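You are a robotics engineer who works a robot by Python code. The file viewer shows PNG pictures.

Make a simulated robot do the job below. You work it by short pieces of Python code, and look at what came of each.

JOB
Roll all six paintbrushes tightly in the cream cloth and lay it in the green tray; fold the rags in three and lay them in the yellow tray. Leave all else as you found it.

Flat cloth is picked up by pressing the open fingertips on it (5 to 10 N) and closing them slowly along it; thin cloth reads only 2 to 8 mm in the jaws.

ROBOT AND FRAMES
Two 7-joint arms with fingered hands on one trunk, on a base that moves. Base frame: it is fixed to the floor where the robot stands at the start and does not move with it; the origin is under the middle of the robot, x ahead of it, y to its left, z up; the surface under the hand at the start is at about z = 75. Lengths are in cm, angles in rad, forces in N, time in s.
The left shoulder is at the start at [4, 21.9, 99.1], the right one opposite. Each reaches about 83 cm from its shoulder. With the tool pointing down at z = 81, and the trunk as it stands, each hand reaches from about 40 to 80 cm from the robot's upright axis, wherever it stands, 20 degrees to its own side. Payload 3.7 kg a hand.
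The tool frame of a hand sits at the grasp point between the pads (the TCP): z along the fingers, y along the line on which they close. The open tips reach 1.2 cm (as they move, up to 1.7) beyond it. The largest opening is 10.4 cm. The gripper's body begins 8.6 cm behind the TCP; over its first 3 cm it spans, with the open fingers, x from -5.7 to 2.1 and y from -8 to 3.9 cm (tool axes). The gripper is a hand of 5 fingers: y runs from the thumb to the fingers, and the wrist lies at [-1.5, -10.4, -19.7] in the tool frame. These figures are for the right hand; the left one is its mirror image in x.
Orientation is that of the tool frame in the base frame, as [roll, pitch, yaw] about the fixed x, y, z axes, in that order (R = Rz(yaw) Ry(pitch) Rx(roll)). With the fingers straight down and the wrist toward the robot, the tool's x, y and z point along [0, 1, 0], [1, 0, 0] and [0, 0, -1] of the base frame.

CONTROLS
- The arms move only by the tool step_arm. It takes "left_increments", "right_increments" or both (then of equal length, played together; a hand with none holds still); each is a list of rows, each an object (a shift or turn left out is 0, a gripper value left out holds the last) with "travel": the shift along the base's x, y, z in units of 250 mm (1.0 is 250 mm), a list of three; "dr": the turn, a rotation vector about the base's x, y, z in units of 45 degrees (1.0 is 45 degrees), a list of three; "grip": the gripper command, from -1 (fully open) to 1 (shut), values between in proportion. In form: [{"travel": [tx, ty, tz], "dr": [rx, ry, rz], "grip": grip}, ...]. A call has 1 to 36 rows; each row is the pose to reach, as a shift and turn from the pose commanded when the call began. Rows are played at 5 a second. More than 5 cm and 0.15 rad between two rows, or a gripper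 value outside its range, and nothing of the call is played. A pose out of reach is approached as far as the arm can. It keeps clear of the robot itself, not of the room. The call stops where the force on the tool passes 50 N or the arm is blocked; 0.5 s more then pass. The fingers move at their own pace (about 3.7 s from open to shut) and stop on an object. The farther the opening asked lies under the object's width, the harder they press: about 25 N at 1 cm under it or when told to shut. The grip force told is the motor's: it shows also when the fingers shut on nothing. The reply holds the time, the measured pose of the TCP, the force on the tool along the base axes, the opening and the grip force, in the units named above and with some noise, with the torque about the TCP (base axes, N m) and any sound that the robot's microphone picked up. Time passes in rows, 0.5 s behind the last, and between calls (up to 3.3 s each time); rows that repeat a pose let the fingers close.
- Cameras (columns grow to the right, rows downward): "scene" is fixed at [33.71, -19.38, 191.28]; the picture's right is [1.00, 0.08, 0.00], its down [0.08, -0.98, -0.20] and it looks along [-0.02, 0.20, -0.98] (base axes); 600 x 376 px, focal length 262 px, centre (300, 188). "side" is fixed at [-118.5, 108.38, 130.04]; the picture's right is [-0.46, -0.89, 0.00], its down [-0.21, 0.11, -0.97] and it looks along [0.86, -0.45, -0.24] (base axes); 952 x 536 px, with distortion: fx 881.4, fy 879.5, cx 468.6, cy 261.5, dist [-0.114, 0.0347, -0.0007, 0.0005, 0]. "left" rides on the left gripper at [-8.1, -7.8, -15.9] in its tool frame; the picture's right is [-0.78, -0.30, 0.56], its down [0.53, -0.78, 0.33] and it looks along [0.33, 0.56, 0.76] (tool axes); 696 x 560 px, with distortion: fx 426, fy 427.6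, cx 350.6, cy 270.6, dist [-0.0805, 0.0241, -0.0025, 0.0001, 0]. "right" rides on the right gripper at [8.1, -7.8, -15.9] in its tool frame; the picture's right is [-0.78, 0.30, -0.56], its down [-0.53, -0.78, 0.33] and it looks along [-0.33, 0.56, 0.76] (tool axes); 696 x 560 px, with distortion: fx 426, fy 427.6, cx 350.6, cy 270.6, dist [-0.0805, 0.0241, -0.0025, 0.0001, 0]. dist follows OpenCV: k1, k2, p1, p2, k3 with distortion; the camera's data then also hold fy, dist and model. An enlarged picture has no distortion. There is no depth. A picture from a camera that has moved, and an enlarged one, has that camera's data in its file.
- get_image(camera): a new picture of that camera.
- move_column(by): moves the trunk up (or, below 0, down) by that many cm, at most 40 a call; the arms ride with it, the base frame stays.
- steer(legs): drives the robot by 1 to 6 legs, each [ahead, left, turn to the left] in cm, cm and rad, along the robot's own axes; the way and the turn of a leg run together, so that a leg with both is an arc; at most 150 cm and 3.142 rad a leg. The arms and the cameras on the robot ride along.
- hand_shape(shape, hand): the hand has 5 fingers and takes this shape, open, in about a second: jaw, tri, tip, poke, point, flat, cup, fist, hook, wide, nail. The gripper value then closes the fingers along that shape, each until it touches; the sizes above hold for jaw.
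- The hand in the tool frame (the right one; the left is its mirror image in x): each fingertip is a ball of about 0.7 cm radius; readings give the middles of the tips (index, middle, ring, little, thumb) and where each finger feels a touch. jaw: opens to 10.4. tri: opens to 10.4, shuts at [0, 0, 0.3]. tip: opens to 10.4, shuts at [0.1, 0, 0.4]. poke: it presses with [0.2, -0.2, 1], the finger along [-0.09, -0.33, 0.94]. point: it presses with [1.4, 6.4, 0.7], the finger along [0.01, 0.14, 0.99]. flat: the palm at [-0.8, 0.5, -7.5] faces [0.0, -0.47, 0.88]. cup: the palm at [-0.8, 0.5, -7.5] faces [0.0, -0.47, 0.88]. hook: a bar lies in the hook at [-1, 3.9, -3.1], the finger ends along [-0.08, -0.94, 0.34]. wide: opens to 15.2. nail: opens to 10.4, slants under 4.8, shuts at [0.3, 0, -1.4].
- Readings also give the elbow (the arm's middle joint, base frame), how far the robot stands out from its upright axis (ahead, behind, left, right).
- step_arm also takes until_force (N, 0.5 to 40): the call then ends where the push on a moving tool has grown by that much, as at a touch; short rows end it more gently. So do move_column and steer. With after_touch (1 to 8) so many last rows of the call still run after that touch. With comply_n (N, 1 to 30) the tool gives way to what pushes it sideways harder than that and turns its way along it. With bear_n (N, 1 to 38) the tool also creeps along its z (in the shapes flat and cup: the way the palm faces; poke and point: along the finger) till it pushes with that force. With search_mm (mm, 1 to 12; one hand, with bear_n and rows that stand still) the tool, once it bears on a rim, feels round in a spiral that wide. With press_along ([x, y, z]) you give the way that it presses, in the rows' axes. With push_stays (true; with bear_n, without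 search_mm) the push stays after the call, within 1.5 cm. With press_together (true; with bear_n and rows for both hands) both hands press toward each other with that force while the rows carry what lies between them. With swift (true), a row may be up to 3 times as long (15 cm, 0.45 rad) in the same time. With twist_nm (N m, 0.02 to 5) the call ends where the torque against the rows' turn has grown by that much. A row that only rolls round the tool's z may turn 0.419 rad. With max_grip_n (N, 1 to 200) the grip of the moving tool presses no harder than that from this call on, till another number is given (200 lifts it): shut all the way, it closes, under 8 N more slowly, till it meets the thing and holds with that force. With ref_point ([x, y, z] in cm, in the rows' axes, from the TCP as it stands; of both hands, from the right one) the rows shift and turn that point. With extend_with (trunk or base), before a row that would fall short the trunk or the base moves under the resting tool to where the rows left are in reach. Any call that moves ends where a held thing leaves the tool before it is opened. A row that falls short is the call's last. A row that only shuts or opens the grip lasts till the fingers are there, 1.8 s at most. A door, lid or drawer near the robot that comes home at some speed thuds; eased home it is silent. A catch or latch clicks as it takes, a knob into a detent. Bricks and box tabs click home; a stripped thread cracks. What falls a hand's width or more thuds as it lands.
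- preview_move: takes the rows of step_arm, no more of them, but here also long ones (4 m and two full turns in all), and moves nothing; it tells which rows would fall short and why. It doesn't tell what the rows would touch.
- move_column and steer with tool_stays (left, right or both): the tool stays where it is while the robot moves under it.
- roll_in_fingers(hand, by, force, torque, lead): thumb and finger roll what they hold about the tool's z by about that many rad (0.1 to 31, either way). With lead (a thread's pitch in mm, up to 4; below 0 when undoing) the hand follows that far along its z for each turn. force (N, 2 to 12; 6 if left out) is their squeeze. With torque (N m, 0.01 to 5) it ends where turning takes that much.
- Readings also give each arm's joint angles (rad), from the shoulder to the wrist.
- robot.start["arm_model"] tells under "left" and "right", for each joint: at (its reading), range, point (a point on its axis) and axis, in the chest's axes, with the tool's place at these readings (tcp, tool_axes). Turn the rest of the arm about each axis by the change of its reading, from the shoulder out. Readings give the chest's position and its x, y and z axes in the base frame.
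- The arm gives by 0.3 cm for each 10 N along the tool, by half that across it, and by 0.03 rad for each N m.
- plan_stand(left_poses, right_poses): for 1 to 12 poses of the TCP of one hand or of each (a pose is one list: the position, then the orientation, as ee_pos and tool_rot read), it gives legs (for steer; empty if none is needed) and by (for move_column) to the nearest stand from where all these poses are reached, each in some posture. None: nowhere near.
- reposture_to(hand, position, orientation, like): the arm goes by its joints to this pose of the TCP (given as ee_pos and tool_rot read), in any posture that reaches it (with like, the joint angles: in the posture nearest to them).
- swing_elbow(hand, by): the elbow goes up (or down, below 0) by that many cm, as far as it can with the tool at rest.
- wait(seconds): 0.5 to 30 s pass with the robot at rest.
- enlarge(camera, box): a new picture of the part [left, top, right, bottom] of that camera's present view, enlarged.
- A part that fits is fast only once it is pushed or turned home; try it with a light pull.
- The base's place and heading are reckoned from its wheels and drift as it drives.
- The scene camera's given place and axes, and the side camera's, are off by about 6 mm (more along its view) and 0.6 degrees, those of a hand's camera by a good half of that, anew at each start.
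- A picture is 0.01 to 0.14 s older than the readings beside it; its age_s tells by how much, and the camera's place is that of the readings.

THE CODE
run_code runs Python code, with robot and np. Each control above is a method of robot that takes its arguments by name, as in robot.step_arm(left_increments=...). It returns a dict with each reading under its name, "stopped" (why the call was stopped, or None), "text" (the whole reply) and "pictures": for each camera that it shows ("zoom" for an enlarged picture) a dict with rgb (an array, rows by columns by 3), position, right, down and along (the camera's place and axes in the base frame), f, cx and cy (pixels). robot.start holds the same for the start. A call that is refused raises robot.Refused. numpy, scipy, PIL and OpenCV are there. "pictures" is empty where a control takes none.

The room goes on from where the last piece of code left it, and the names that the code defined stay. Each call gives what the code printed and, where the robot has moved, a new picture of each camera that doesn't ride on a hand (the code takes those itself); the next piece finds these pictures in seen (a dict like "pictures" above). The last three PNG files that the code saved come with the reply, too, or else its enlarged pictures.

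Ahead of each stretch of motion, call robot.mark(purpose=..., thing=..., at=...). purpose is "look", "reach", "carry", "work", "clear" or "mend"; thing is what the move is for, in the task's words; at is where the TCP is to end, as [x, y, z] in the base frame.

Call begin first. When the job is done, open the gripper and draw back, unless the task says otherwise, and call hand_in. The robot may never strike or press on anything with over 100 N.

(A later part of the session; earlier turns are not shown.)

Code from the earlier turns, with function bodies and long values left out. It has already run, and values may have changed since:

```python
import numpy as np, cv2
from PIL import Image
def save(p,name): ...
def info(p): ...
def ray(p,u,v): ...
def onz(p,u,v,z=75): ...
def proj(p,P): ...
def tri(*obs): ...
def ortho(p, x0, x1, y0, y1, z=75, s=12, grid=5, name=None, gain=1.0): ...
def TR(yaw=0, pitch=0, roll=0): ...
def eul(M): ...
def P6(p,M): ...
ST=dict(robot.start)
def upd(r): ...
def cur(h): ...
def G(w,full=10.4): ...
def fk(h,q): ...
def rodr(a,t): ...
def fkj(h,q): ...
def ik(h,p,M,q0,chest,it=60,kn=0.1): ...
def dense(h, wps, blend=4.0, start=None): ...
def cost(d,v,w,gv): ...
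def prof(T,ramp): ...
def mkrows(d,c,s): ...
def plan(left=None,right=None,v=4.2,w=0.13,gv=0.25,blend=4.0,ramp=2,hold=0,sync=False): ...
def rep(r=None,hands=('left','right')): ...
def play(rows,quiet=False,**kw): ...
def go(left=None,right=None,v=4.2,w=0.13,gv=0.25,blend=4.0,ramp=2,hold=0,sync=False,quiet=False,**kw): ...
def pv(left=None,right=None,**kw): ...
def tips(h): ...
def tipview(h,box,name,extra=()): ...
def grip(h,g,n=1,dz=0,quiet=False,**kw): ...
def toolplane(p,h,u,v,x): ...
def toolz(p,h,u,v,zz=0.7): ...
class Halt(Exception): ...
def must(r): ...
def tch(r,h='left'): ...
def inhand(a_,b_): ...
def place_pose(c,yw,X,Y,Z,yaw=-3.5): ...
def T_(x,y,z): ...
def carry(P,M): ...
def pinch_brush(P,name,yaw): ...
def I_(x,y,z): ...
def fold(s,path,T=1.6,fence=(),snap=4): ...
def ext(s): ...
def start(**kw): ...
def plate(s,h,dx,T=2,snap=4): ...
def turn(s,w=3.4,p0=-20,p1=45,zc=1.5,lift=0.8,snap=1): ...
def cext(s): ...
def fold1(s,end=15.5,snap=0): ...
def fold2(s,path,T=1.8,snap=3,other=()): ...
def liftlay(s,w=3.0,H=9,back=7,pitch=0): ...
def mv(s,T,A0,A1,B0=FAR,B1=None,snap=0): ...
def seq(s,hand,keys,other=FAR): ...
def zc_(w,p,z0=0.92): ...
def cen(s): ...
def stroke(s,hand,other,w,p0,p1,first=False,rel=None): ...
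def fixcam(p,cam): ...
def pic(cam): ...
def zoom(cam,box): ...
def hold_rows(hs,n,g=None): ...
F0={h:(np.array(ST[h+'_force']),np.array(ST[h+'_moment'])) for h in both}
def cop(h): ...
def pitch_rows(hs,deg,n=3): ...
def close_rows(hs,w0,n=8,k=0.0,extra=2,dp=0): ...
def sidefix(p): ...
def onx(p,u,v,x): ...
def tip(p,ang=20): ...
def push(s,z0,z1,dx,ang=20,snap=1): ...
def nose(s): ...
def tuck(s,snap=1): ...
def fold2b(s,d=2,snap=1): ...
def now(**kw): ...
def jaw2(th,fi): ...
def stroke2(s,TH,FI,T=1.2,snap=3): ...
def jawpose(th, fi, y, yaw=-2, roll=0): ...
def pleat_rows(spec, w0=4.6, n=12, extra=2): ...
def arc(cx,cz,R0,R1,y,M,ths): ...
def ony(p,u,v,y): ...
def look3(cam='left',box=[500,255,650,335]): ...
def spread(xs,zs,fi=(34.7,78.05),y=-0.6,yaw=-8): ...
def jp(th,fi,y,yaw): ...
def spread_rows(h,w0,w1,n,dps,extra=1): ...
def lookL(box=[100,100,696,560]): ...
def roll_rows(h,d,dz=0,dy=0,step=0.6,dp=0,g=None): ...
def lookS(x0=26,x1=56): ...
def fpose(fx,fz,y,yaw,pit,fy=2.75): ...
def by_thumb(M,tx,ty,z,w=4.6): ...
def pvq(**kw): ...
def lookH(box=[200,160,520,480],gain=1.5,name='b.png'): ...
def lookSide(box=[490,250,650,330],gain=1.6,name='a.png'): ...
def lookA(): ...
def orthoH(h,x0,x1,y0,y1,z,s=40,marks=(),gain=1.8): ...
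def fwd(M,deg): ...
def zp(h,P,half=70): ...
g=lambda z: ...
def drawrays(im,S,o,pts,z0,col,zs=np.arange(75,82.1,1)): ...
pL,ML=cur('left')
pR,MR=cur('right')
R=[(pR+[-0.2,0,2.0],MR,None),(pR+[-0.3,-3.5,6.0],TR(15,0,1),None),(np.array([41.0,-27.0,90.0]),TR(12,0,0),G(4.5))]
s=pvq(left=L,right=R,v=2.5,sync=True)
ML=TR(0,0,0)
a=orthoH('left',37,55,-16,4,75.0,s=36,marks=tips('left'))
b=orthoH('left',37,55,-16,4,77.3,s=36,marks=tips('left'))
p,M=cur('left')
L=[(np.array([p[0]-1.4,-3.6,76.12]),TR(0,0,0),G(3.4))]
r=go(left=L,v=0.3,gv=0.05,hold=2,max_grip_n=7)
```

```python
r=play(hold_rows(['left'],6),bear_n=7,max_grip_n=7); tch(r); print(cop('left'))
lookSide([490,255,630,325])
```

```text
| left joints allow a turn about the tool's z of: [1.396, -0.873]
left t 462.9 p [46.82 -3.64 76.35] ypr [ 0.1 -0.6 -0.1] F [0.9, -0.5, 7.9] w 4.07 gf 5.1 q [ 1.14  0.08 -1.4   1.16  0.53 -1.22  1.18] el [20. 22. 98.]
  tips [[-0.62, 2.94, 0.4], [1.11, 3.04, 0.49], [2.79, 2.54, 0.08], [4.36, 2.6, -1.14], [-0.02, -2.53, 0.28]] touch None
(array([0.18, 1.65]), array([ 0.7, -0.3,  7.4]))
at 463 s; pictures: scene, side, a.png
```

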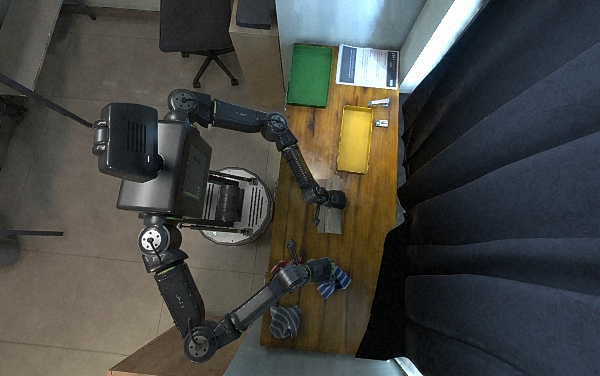

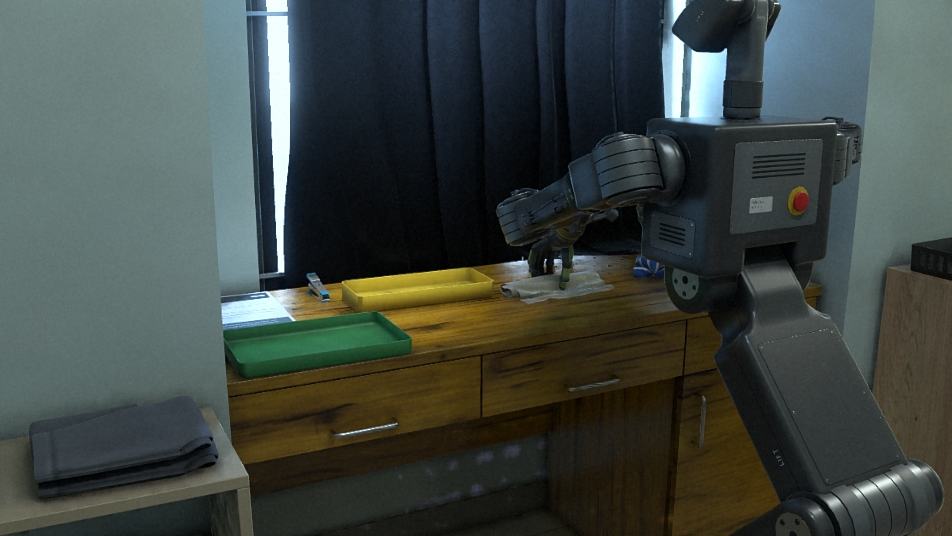

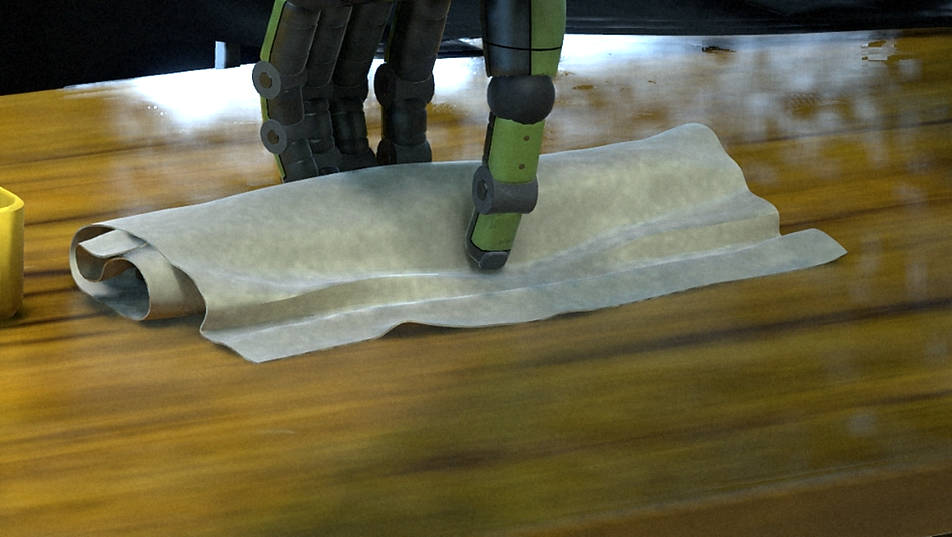

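```python
p,M=cur('left')
L=[(np.array([41.0,-2.5,76.25]),TR(0,-0.6,0),None),(np.array([29.0,17.0,76.25]),TR(0,-0.6,0),None)]
print(pvq(left=L+[(np.array([23.0,18,76.2]),TR(0,-1,0),None),(np.array([22.5,18,75.5]),TR(0,-20,0),None),(np.array([24,18,86]),TR(0,-20,0),None),(np.array([38,58,88]),TR(-2,-20,0),None),(np.array([30,58,77.5]),TR(-2,10,0),None),(np.array([31,58,77.0]),TR(-2,40,0),None)],v=4))
ps=zoom('scene',[260,90,360,200]); ortho(ps,16,52,0,50,z=75.0,s=18,grid=2,name='c.png',gain=1.3)
```

```text
34 rows: left hand would fall short: row 14, 15, 16, 17 (row 14: joint 4 at its end (1 is at the shoulder); short by 3.7 cm and 0.0 rad; another posture of the arm reaches the last pose; with extend_with the robot looks for a place from which the rows are in reach)
at 463 s; pictures: scene, side, c.png
```

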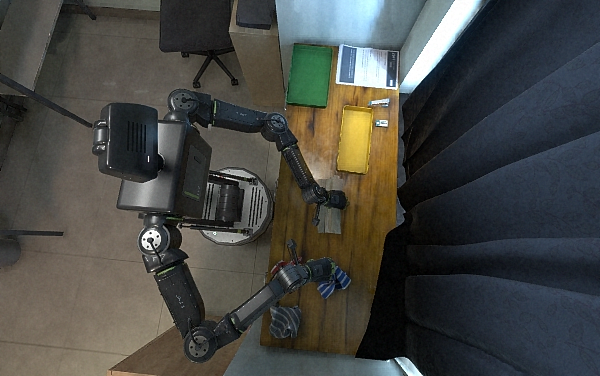

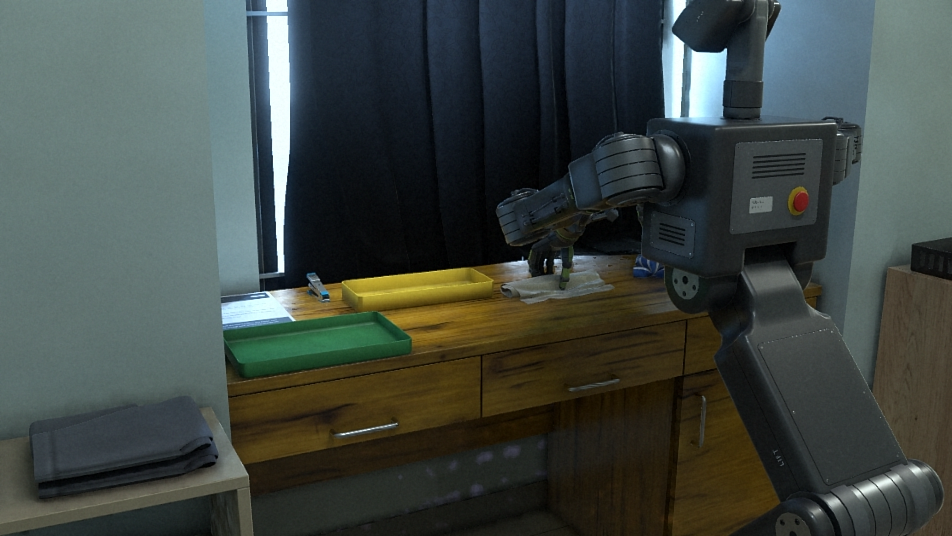

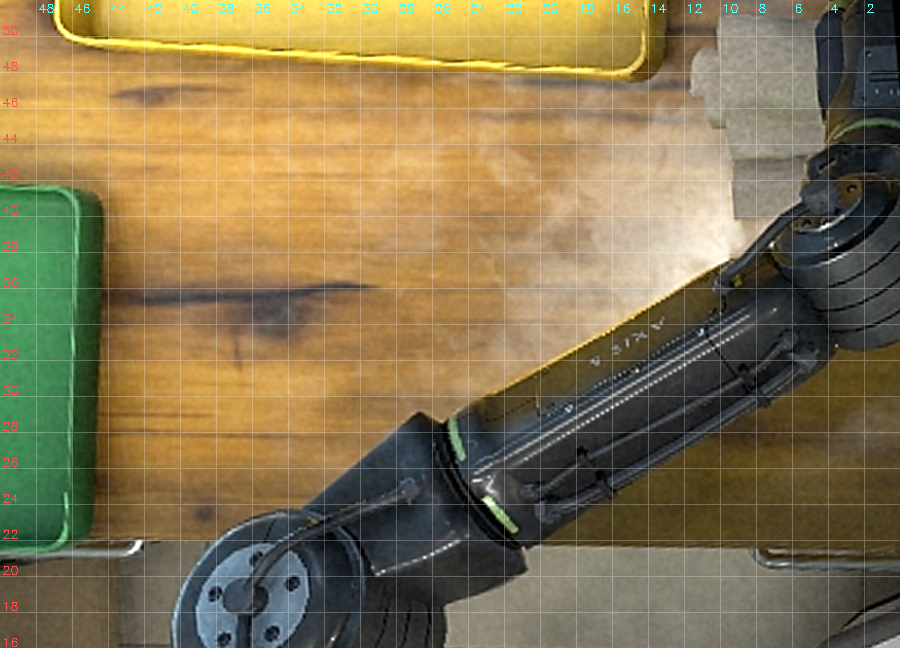

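```python
for y,pt in [(-2,-20),(4,-20),(10,-15),(24,-15),(26,-20)]:
    L=[(np.array([41.0,-3,76.25]),TR(0,-0.6,0),None),(np.array([29.0,y-1,76.25]),TR(0,-0.6,0),None),(np.array([23.0,y,76.2]),TR(0,-1,0),None),(np.array([22.3,y,75.3]),TR(0,pt,0),None),(np.array([22.3,y,77.5]),TR(0,pt,0),None),(np.array([27,y+2,83]),TR(0,pt+5,0),None),(np.array([36,30,87]),TR(-2,-15,0),None),(np.array([38,58,87]),TR(-2,-20,0),None),(np.array([30,58,77.5]),TR(-2,10,0),None),(np.array([31,58,77.0]),TR(-2,40,0),None)]
    print(y,pt,pvq(left=L,v=4.8))
```

```text
-2 -20 32 rows: every row is in reach
4 -20 31 rows: every row is in reach
10 -15 30 rows: every row is in reach
24 -15 30 rows: every row is in reach
26 -20 31 rows: every row is in reach
at 463 s; pictures: scene, side
```

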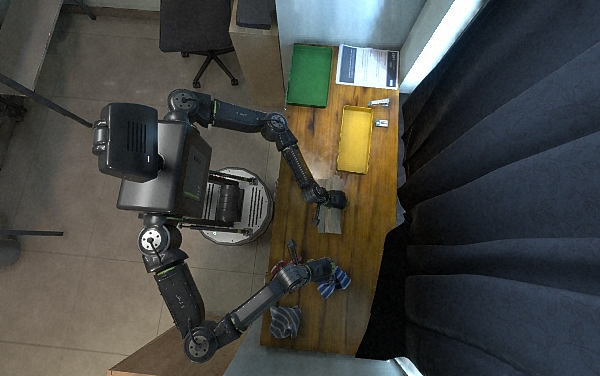

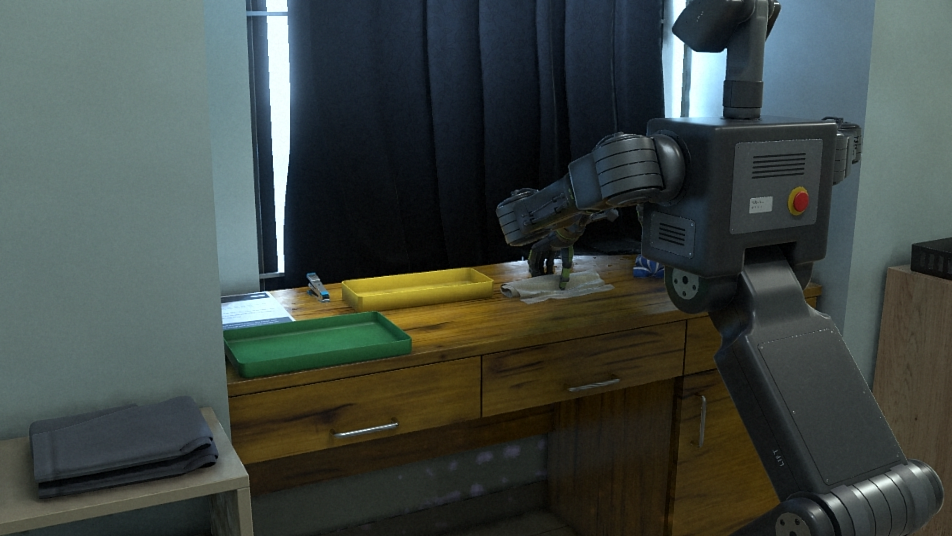

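```python
p,M=cur('left')
L=[(np.array([42.0,-3.0,p[2]+0.05]),M,None),(np.array([26.0,4.0,p[2]+0.05]),M,None)]
robot.mark(purpose='carry',thing='rolled cream cloth, slid to the table edge',at=[23.2,4.0,76.3])
r=go(left=L,v=1.4,blend=3,bear_n=3,max_grip_n=5); tch(r); print(cop('left'))
a=orthoH('left',16,32,-12,12,74.9,s=36,marks=tips('left')); Image.fromarray(a).save('c.png')
save(pic('left'),'b.png'); lookSide([530,255,700,350])
```

```text
| left joints allow a turn about the tool's z of: [4.363, -1.396]
left t 467.0 p [26.02  3.97 76.6 ] ypr [ 0.1 -0.4 -0.3] F [1.3, -0.8, 3.9] w 3.94 gf 4.7 q [ 0.91  0.48 -1.45  2.14  0.31 -1.68  1.5 ] el [14. 35. 94.]
  tips [[-0.66, 2.86, 0.33], [1.14, 2.84, 0.32], [2.75, 2.35, 0.03], [4.26, 2.52, -1.22], [-0.02, -2.53, 0.28]] touch None
(array([0.19, 1.7 ]), array([ 1.1, -0.6,  3.4]))
at 467 s; pictures: scene, side, c.png, b.png, a.png
```

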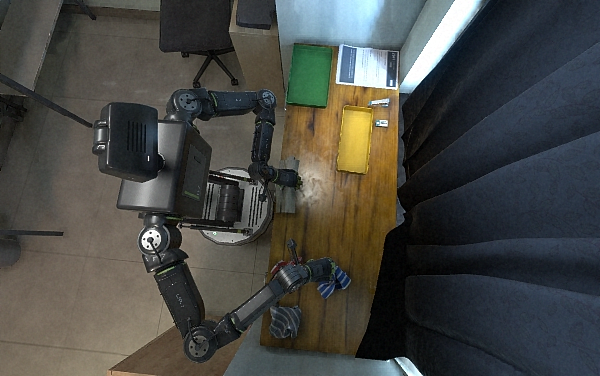

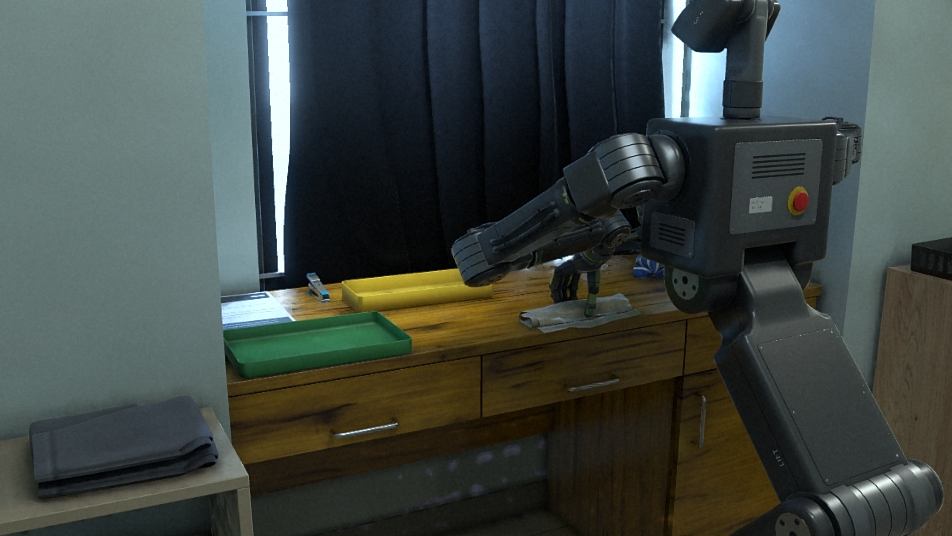

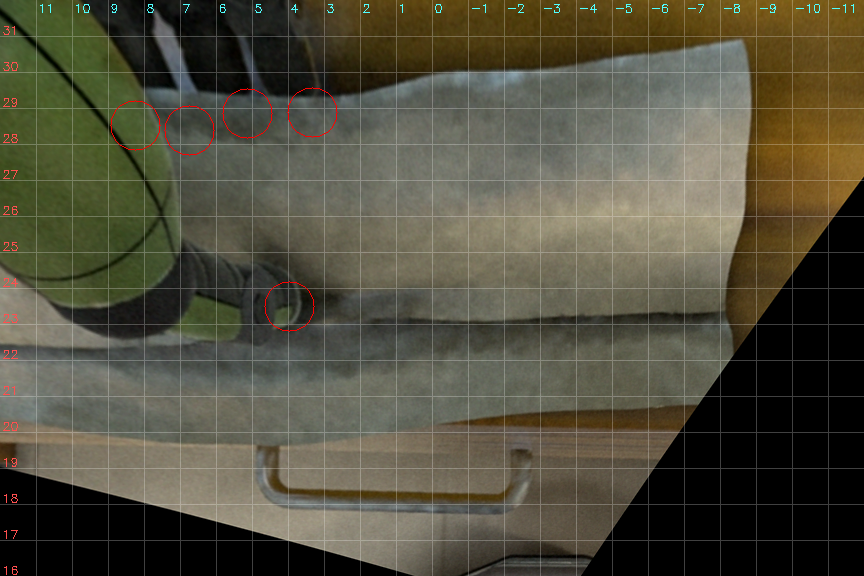

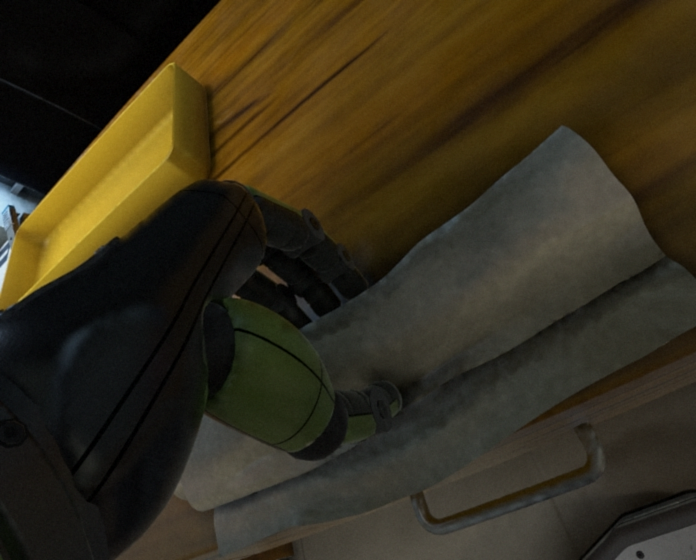

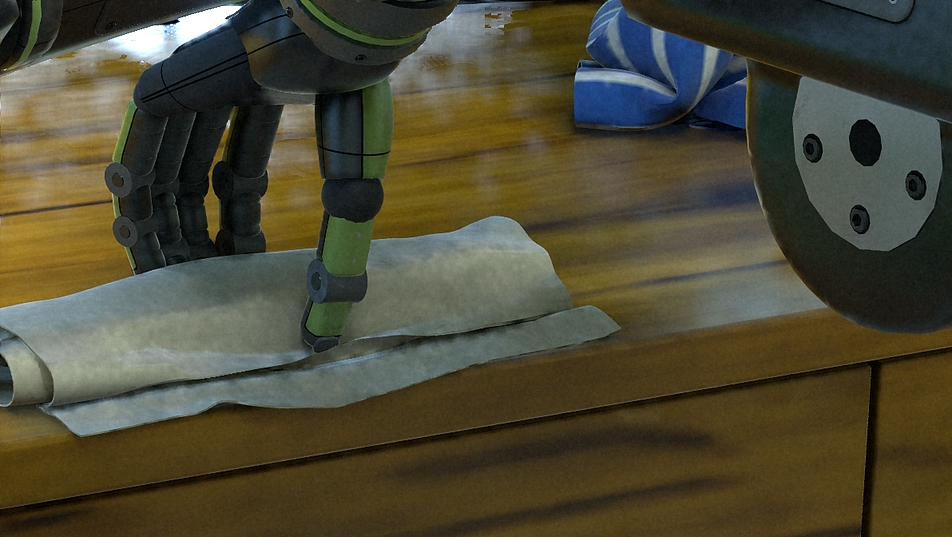

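```python
p,M=cur('left')
L=[(np.array([21.95,4.0,p[2]]),M,None)]
robot.mark(purpose='carry',thing='rolled cream cloth, slid to the table edge',at=[21.95,4.0,76.6])
r=go(left=L,v=0.7); tch(r); print(cop('left')); print(tips('left').round(2))
a=orthoH('left',14,30,-12,12,75.0,s=36,marks=tips('left')); Image.fromarray(a).save('c.png')
lookSide([510,280,670,370])
```

```text
| left joints allow a turn about the tool's z of: [4.712, -0.349]
left t 468.9 p [21.92  4.07 76.66] ypr [ 0.3 -0.4 -0.2] F [1.6, -0.1, 4.5] w 3.94 gf 4.7 q [ 0.85  0.48 -1.49  2.25  0.24 -1.78  1.55] el [13. 35. 92.]
  tips [[-0.66, 2.86, 0.33], [1.14, 2.84, 0.32], [2.75, 2.35, 0.03], [4.26, 2.52, -1.22], [-0.02, -2.53, 0.28]] touch None
(array([-0.04,  1.61]), array([1.4, 0.1, 4. ]))
[[24.79  3.42 76.35]
 [24.76  5.22 76.36]
 [24.26  6.83 76.64]
 [24.41  8.35 77.89]
 [19.39  4.04 76.36]]
at 469 s; pictures: scene, side, c.png, a.png
```

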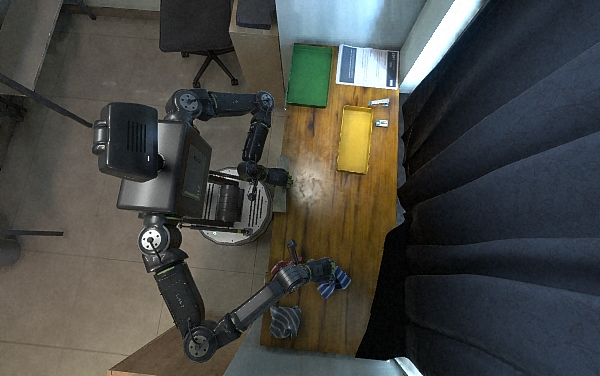

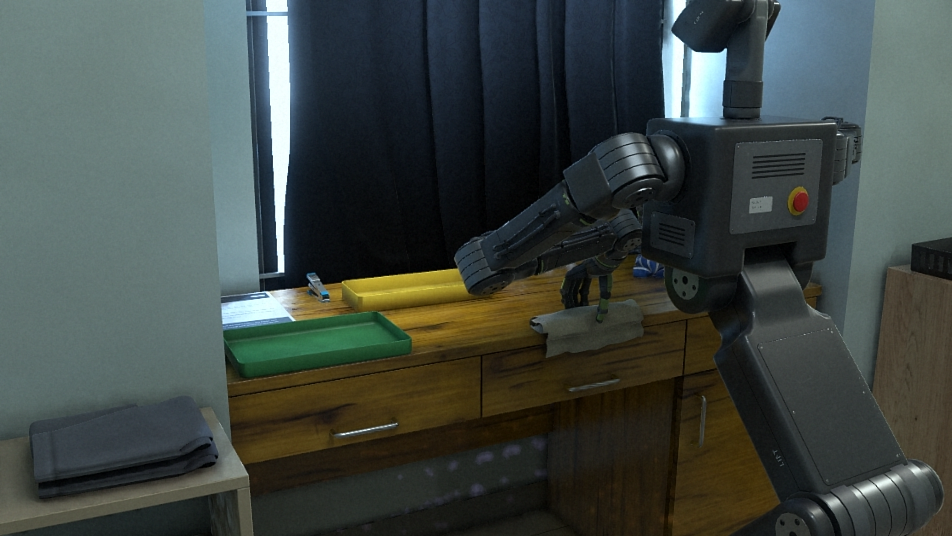

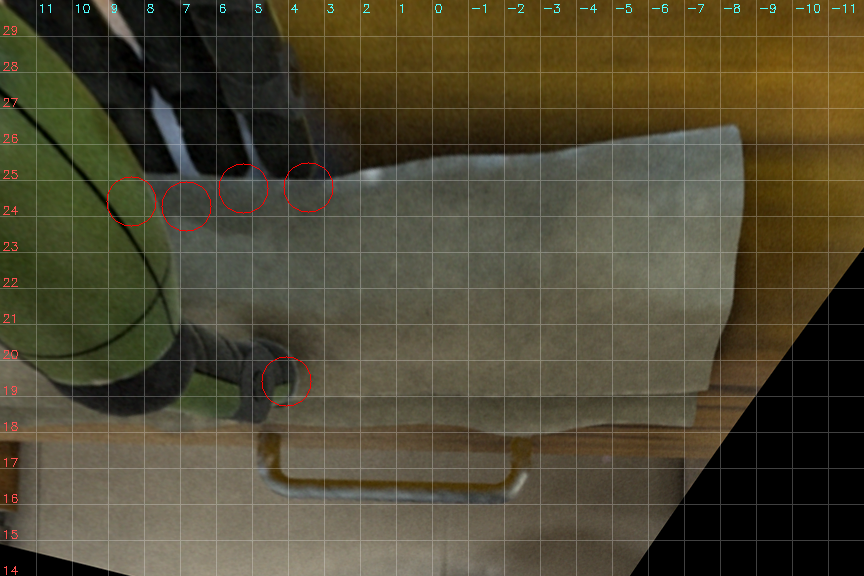

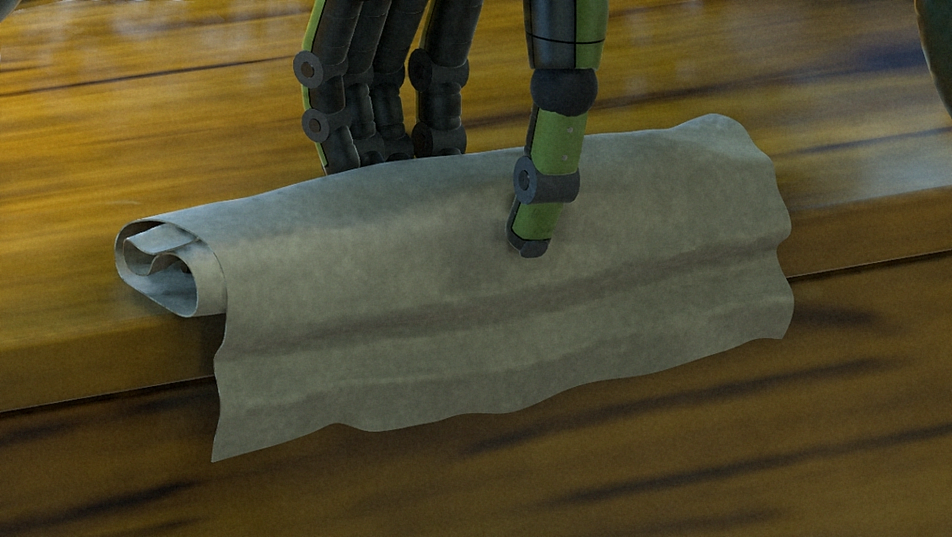

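```python
robot.mark(purpose='work',thing='rolled cream cloth, thumb under it',at=[22.2,4.05,75.6])
L=[jp((19.3,76.36),(25.3,76.35),4.05,0)]
r=go(left=L,v=0.3,gv=0.06,hold=1); tch(r)
F0['left']=(np.array(ST['left_force']),np.array(ST['left_moment']))
L=[jp((19.25,75.3),(25.3,76.2),4.05,0),jp((19.25,74.65),(25.3,75.7),4.05,0)]
r=go(left=L,v=0.25,w=0.04,blend=0.1,until_force=2.5); tch(r); print(cop('left')); print(tips('left').round(2))
a=orthoH('left',14,30,-12,12,75.0,s=36,marks=tips('left')); Image.fromarray(a).save('c.png')
lookSide([510,280,670,370])
```

```text
| left joints allow a turn about the tool's z of: [4.538, -0.349]
left t 471.1 p [22.23  4.04 76.51] ypr [-0.3  0.2 -0.2] F [0.3, 0.1, 0.6] w 4.54 gf 0.1 q [ 0.86  0.48 -1.48  2.24  0.26 -1.76  1.54] el [13. 35. 92.]
  tips [[-0.64, 2.97, 0.46], [1.09, 3.02, 0.33], [2.74, 3.0, -0.06], [4.36, 3.19, -1.28], [0.02, -3.11, 0.34]] touch None
  | left joints allow a turn about the tool's z of: [1.745, -0.349]
left t 473.3 p [22.19  4.11 75.53] ypr [-0.3 -9.8  0.4] F [0.4, -0.4, 1.6] w 4.7 gf 0.1 q [ 0.83  0.48 -1.62  2.25 -0.01 -1.78  1.61] el [12. 35. 92.]
  tips [[-0.6, 3.22, 0.38], [1.06, 3.07, 0.4], [2.75, 3.1, -0.04], [4.31, 3.41, -1.16], [0.02, -3.11, 0.34]] touch None
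(array([5.57, 4.79]), array([ 0.1, -0.5,  1. ]))
[[25.43  3.5  75.7 ]
 [25.29  5.16 75.66]
 [25.25  6.84 76.11]
 [25.37  8.4  77.28]
 [19.18  4.15 74.67]]
at 473 s; pictures: scene, side, c.png, a.png
```

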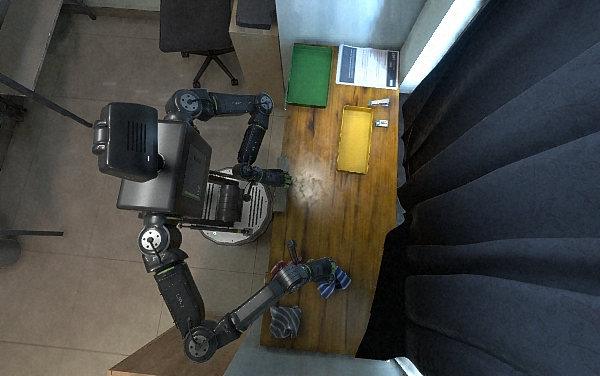

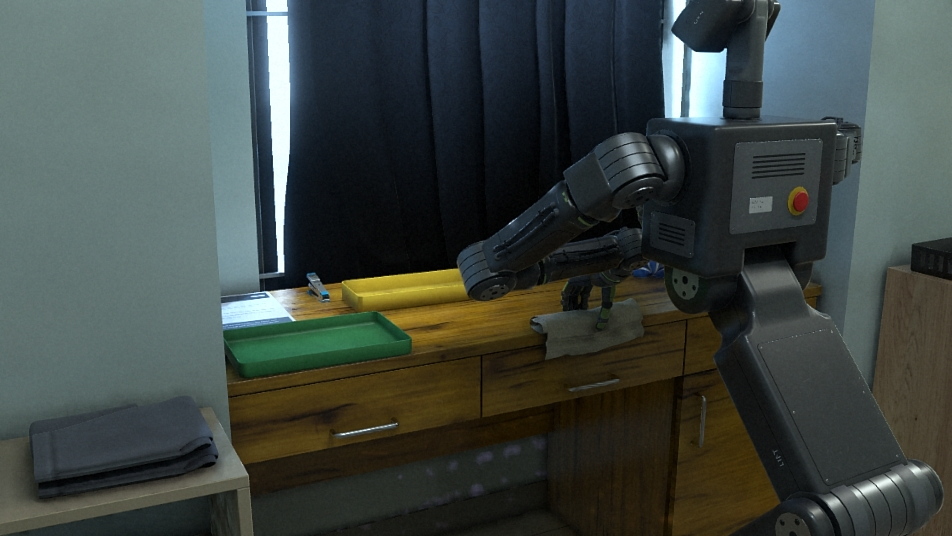

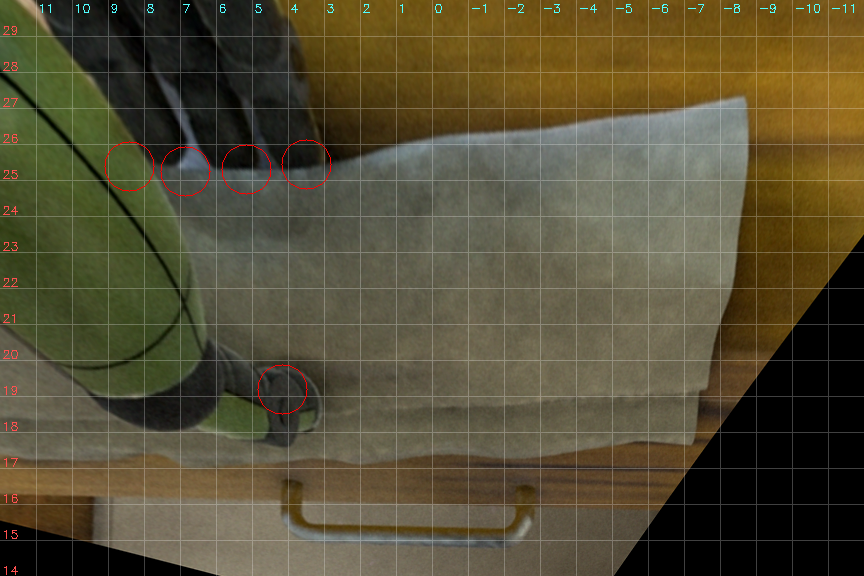

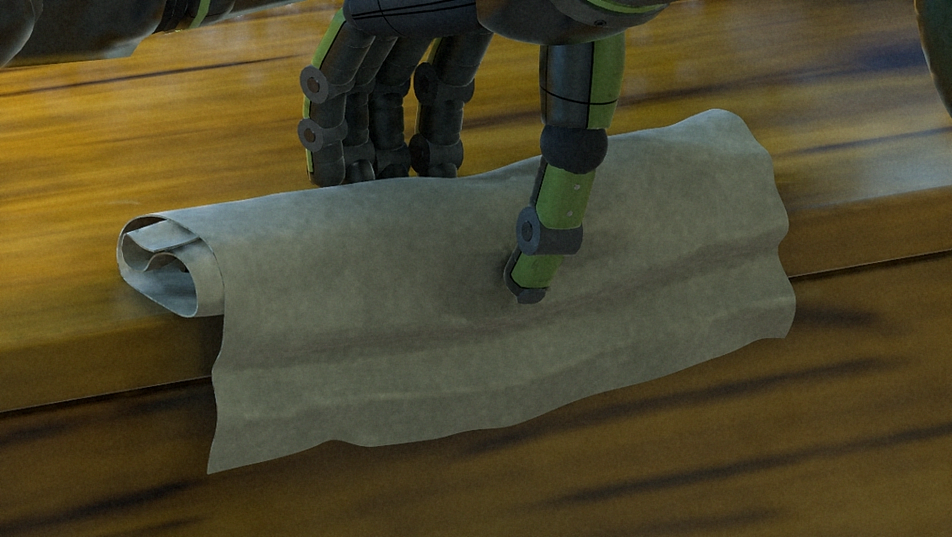

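```python
L=[jp((19.2,74.4),(25.3,75.3),4.1,0)]
r=go(left=L,v=0.15,until_force=2.5); tch(r); print(cop('left')); t=tips('left'); print(t.round(2))
zf=(t[0,2]+t[1,2])/2+0.03; zt=t[4,2]+0.03
L=[jp((19.25,zt+0.05),(23.9,zf),4.1,0)]
r=go(left=L,v=0.25,gv=0.05,hold=3,max_grip_n=6); tch(r); print(cop('left')); print(tips('left').round(2))
a=orthoH('left',14,30,-12,12,75.0,s=36,marks=tips('left')); Image.fromarray(a).save('c.png')
lookSide([510,280,670,370])
```

```text
STOPPED: stopped in row 4 (left hand): the force on the tool changed by as much as was asked; the commanded pose now lies on the row's line, as far along as the tool got
  | left joints allow a turn about the tool's z of: [1.745, -0.349]
  | stopped in row 4 (left hand): the force on the tool changed by as much as was asked; the commanded pose now lies on the row's line, as far along as the tool got
left t 474.7 p [22.19  4.02 75.54] ypr [ 0.2 -9.3  0. ] F [0.3, -0.3, 1.8] w 4.63 gf 0.1 q [ 0.83  0.48 -1.61  2.25 -0.   -1.78  1.61] el [12. 35. 91.]
  tips [[-0.64, 3.05, 0.42], [1.11, 3.0, 0.35], [2.75, 3.1, -0.04], [4.31, 3.41, -1.16], [0.02, -3.11, 0.34]] touch [None, [0.66, 2.85, 1.15], None, None, None]
(array([5.34, 8.24]), array([ 0. , -0.4,  1.2]))
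[[25.27  3.39 75.62]
 [25.2   5.14 75.68]
 [25.23  6.78 76.08]
 [25.35  8.34 77.24]
 [19.18  4.03 74.7 ]]
  | left joints allow a turn about the tool's z of: [1.745, -0.873]
left t 476.9 p [21.52  4.13 75.56] ypr [  0.1 -10.5  -0. ] F [1.0, -0.1, 2.3] w 4.25 gf 5.8 q [ 0.81  0.48 -1.64  2.27 -0.05 -1.79  1.62] el [12. 35. 91.]
  tips [[-0.61, 2.97, 0.41], [1.1, 2.79, 0.37], [2.81, 2.62, 0.08], [4.32, 2.46, -1.19], [-0.18, -2.9, 0.31]] touch [[-0.67, 2.26, 0.27], None, None, None, None]
(array([4.24, 2.46]), array([ 0.7, -0.2,  1.7]))
[[24.52  3.53 75.7 ]
 [24.33  5.24 75.71]
 [24.1   6.95 75.96]
 [23.71  8.45 77.18]
 [18.73  3.94 74.73]]
at 477 s; pictures: scene, side, c.png, a.png
```

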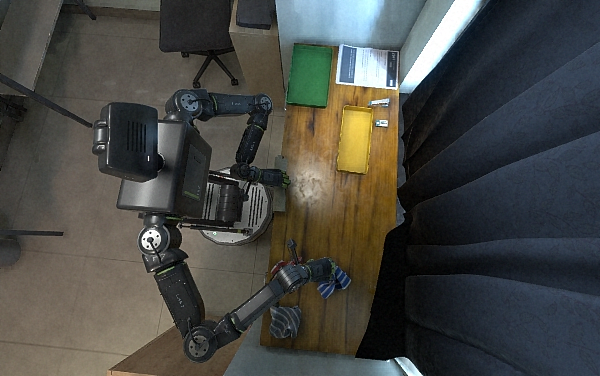

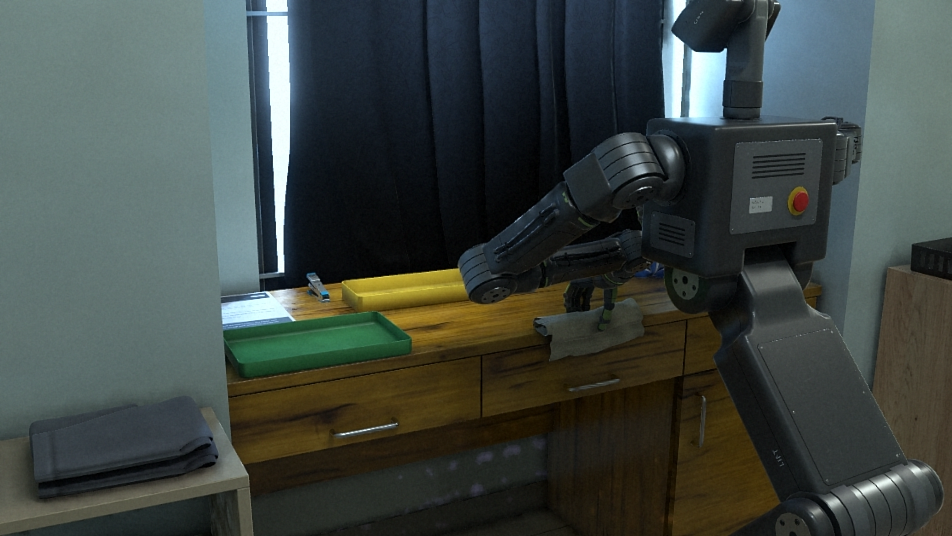

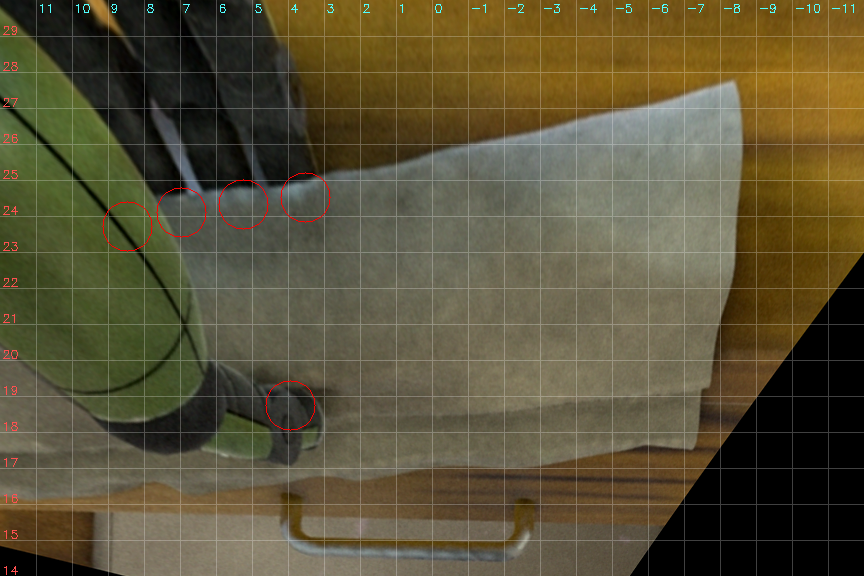

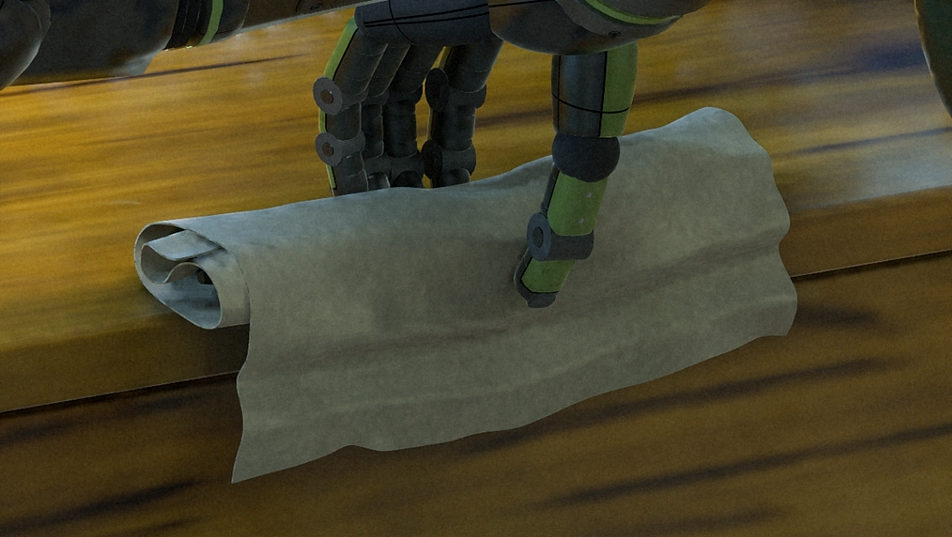

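```python
p,M=cur('left')
robot.mark(purpose='carry',thing='rolled cream cloth to the green tray',at=[30.5,59.5,77.5])
L=[(p+[0,0,1.3],M,G(2.2))]
r=go(left=L,v=0.3,gv=0.5,max_grip_n=6); tch(r); print(tips('left').round(2))
save(pic('left'),'b.png'); lookSide([510,280,670,370])
```

```text
| left joints allow a turn about the tool's z of: [1.745, -0.873]
left t 479.4 p [21.46  4.08 76.84] ypr [  0.1 -10.5  -0.1] F [0.0, -0.1, -0.1] w 2.54 gf 6.0 q [ 0.82  0.47 -1.61  2.3  -0.03 -1.83  1.6 ] el [12. 34. 91.]
  tips [[-0.55, 1.93, 0.34], [1.06, 1.93, 0.29], [2.7, 1.58, 0.0], [4.34, 1.76, -1.24], [-0.15, -1.49, 0.16]] touch None
[[23.42  3.53 76.86]
 [23.41  5.14 76.91]
 [23.01  6.78 77.13]
 [22.96  8.42 78.38]
 [20.02  3.93 76.41]]
at 480 s; pictures: scene, side, b.png, a.png
```

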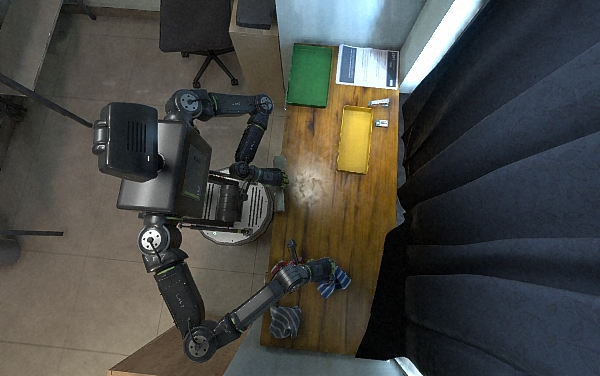

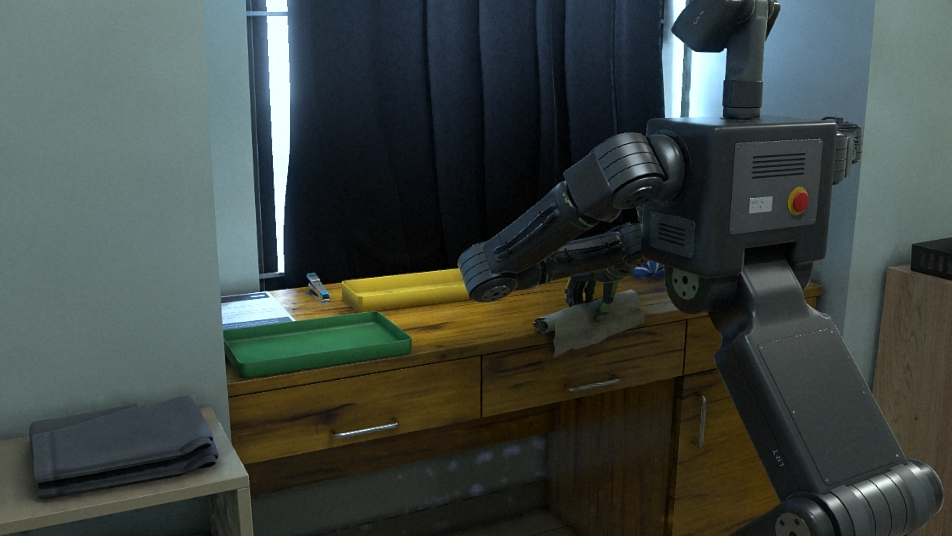

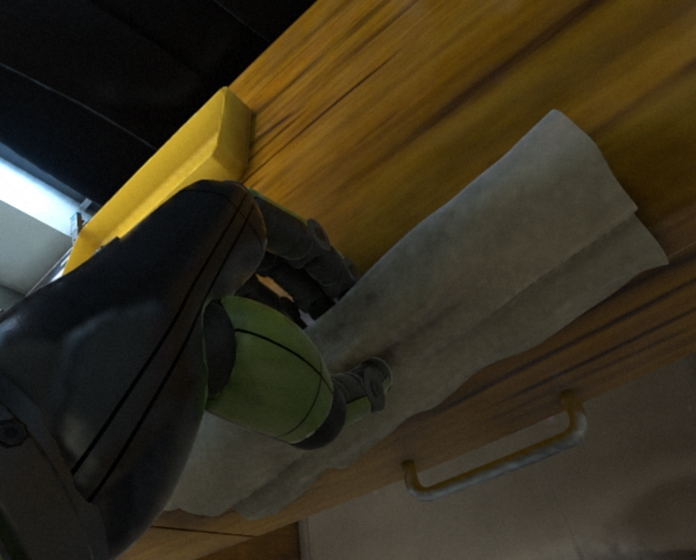

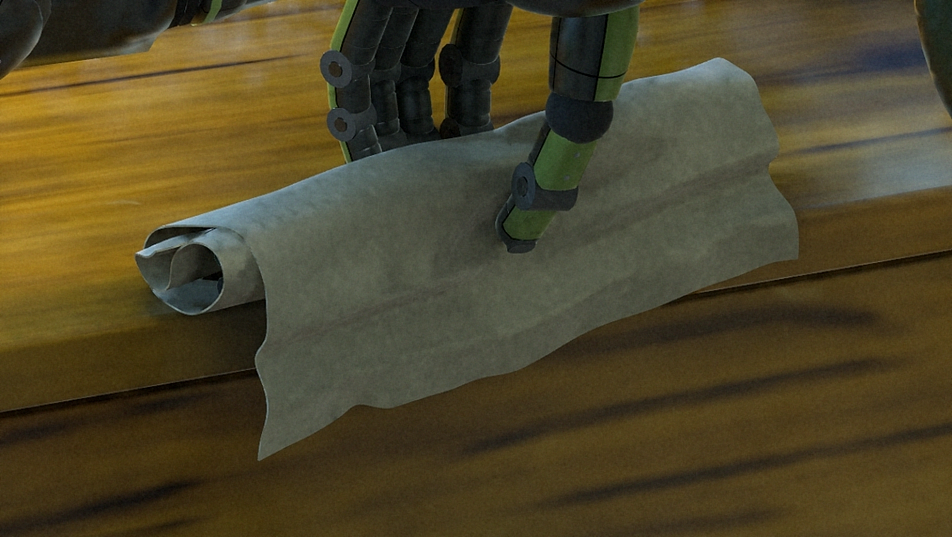

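```python
p,M=cur('left')
L=[(p+[0.5,0,2.2],M,None)]
r=go(left=L,v=0.4,hold=1); tch(r); print(tips('left').round(2))
save(pic('left'),'b.png'); lookSide([510,270,670,360])
```

```text
| left joints allow a turn about the tool's z of: [1.745, -0.175]
left t 484.9 p [22.02  4.17 79.03] ypr [  0.1 -10.5  -0. ] F [0.2, -0.4, -0.4] w 1.91 gf 0.2 q [ 0.85  0.47 -1.56  2.33  0.03 -1.87  1.57] el [13. 34. 92.]
  tips [[-0.59, 1.69, 0.31], [1.12, 1.69, 0.31], [2.69, 1.16, -0.04], [4.22, 1.29, -1.24], [0.01, -1.86, 0.27]] touch None
[[23.74  3.58 79.03]
 [23.74  5.29 79.03]
 [23.15  6.86 79.28]
 [23.05  8.39 80.48]
 [20.24  4.18 78.42]]
at 485 s; pictures: scene, side, b.png, a.png
```

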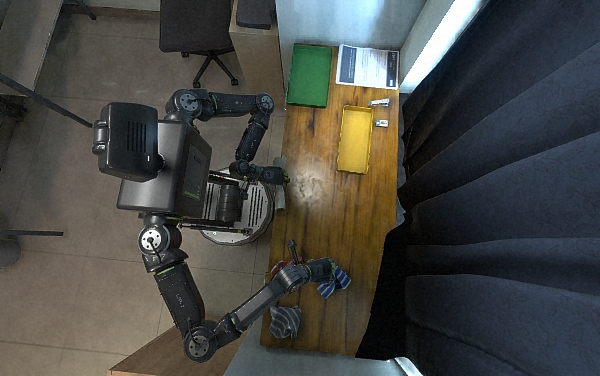

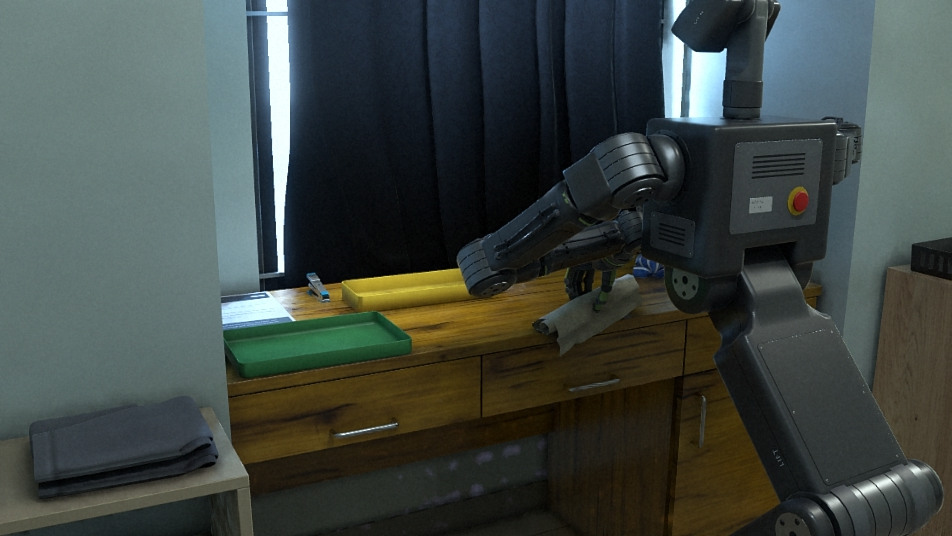

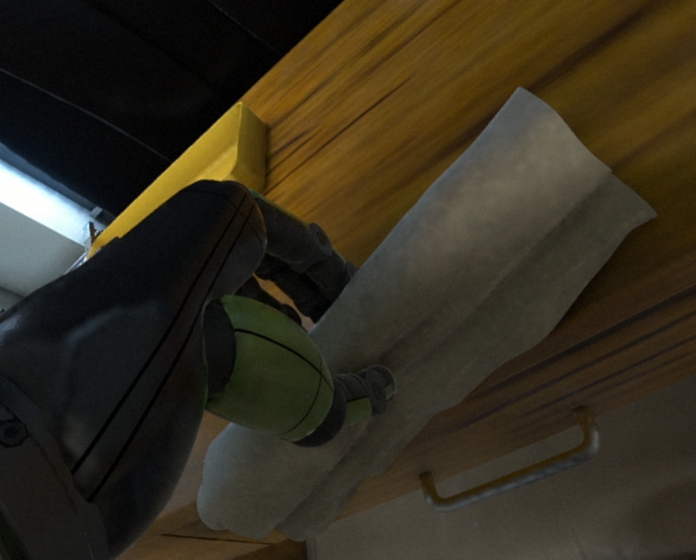

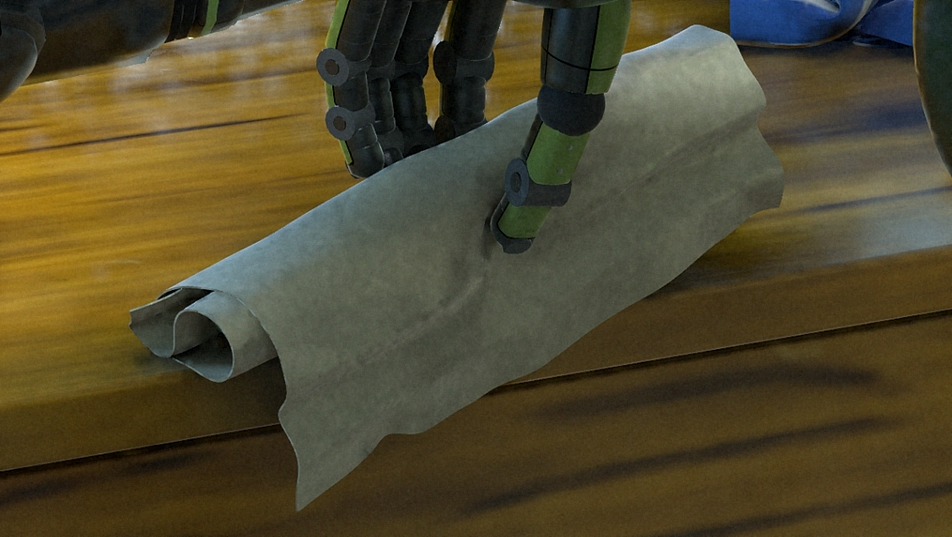

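```python
p,M=cur('left')
robot.mark(purpose='mend',thing='rolled cream cloth, levelled over the table',at=[28.0,4.2,76.8])
L=[(p+[2.0,0,-0.8],M,None),(p+[4.0,0,-1.7],M,None),(p+[6.0,0,-2.2],TR(0,-9,0),None)]
r=go(left=L,v=0.5,blend=1); tch(r); print(tips('left').round(2))
save(pic('left'),'b.png'); lookSide([500,265,660,355]); ps=zoom('scene',[255,140,335,230]); ortho(ps,16,38,-14,22,z=76.5,s=24,grid=2,name='c.png',gain=1.5)
```

```text
| left joints allow a turn about the tool's z of: [1.396, -0.524]
left t 488.7 p [28.    4.15 76.84] ypr [-0.2 -9.1 -0. ] F [-0.9, -0.2, 1.5] w 1.93 gf 0.6 q [ 0.91  0.49 -1.51  2.14  0.13 -1.64  1.53] el [14. 35. 94.]
  tips [[-0.59, 1.69, 0.31], [1.12, 1.69, 0.31], [2.69, 1.16, -0.04], [4.22, 1.29, -1.24], [0.01, -1.86, 0.27]] touch None
[[29.72  3.55 76.8 ]
 [29.72  5.26 76.8 ]
 [29.15  6.84 77.06]
 [29.09  8.37 78.27]
 [26.21  4.17 76.28]]
at 489 s; pictures: scene, side, b.png, a.png, c.png
```

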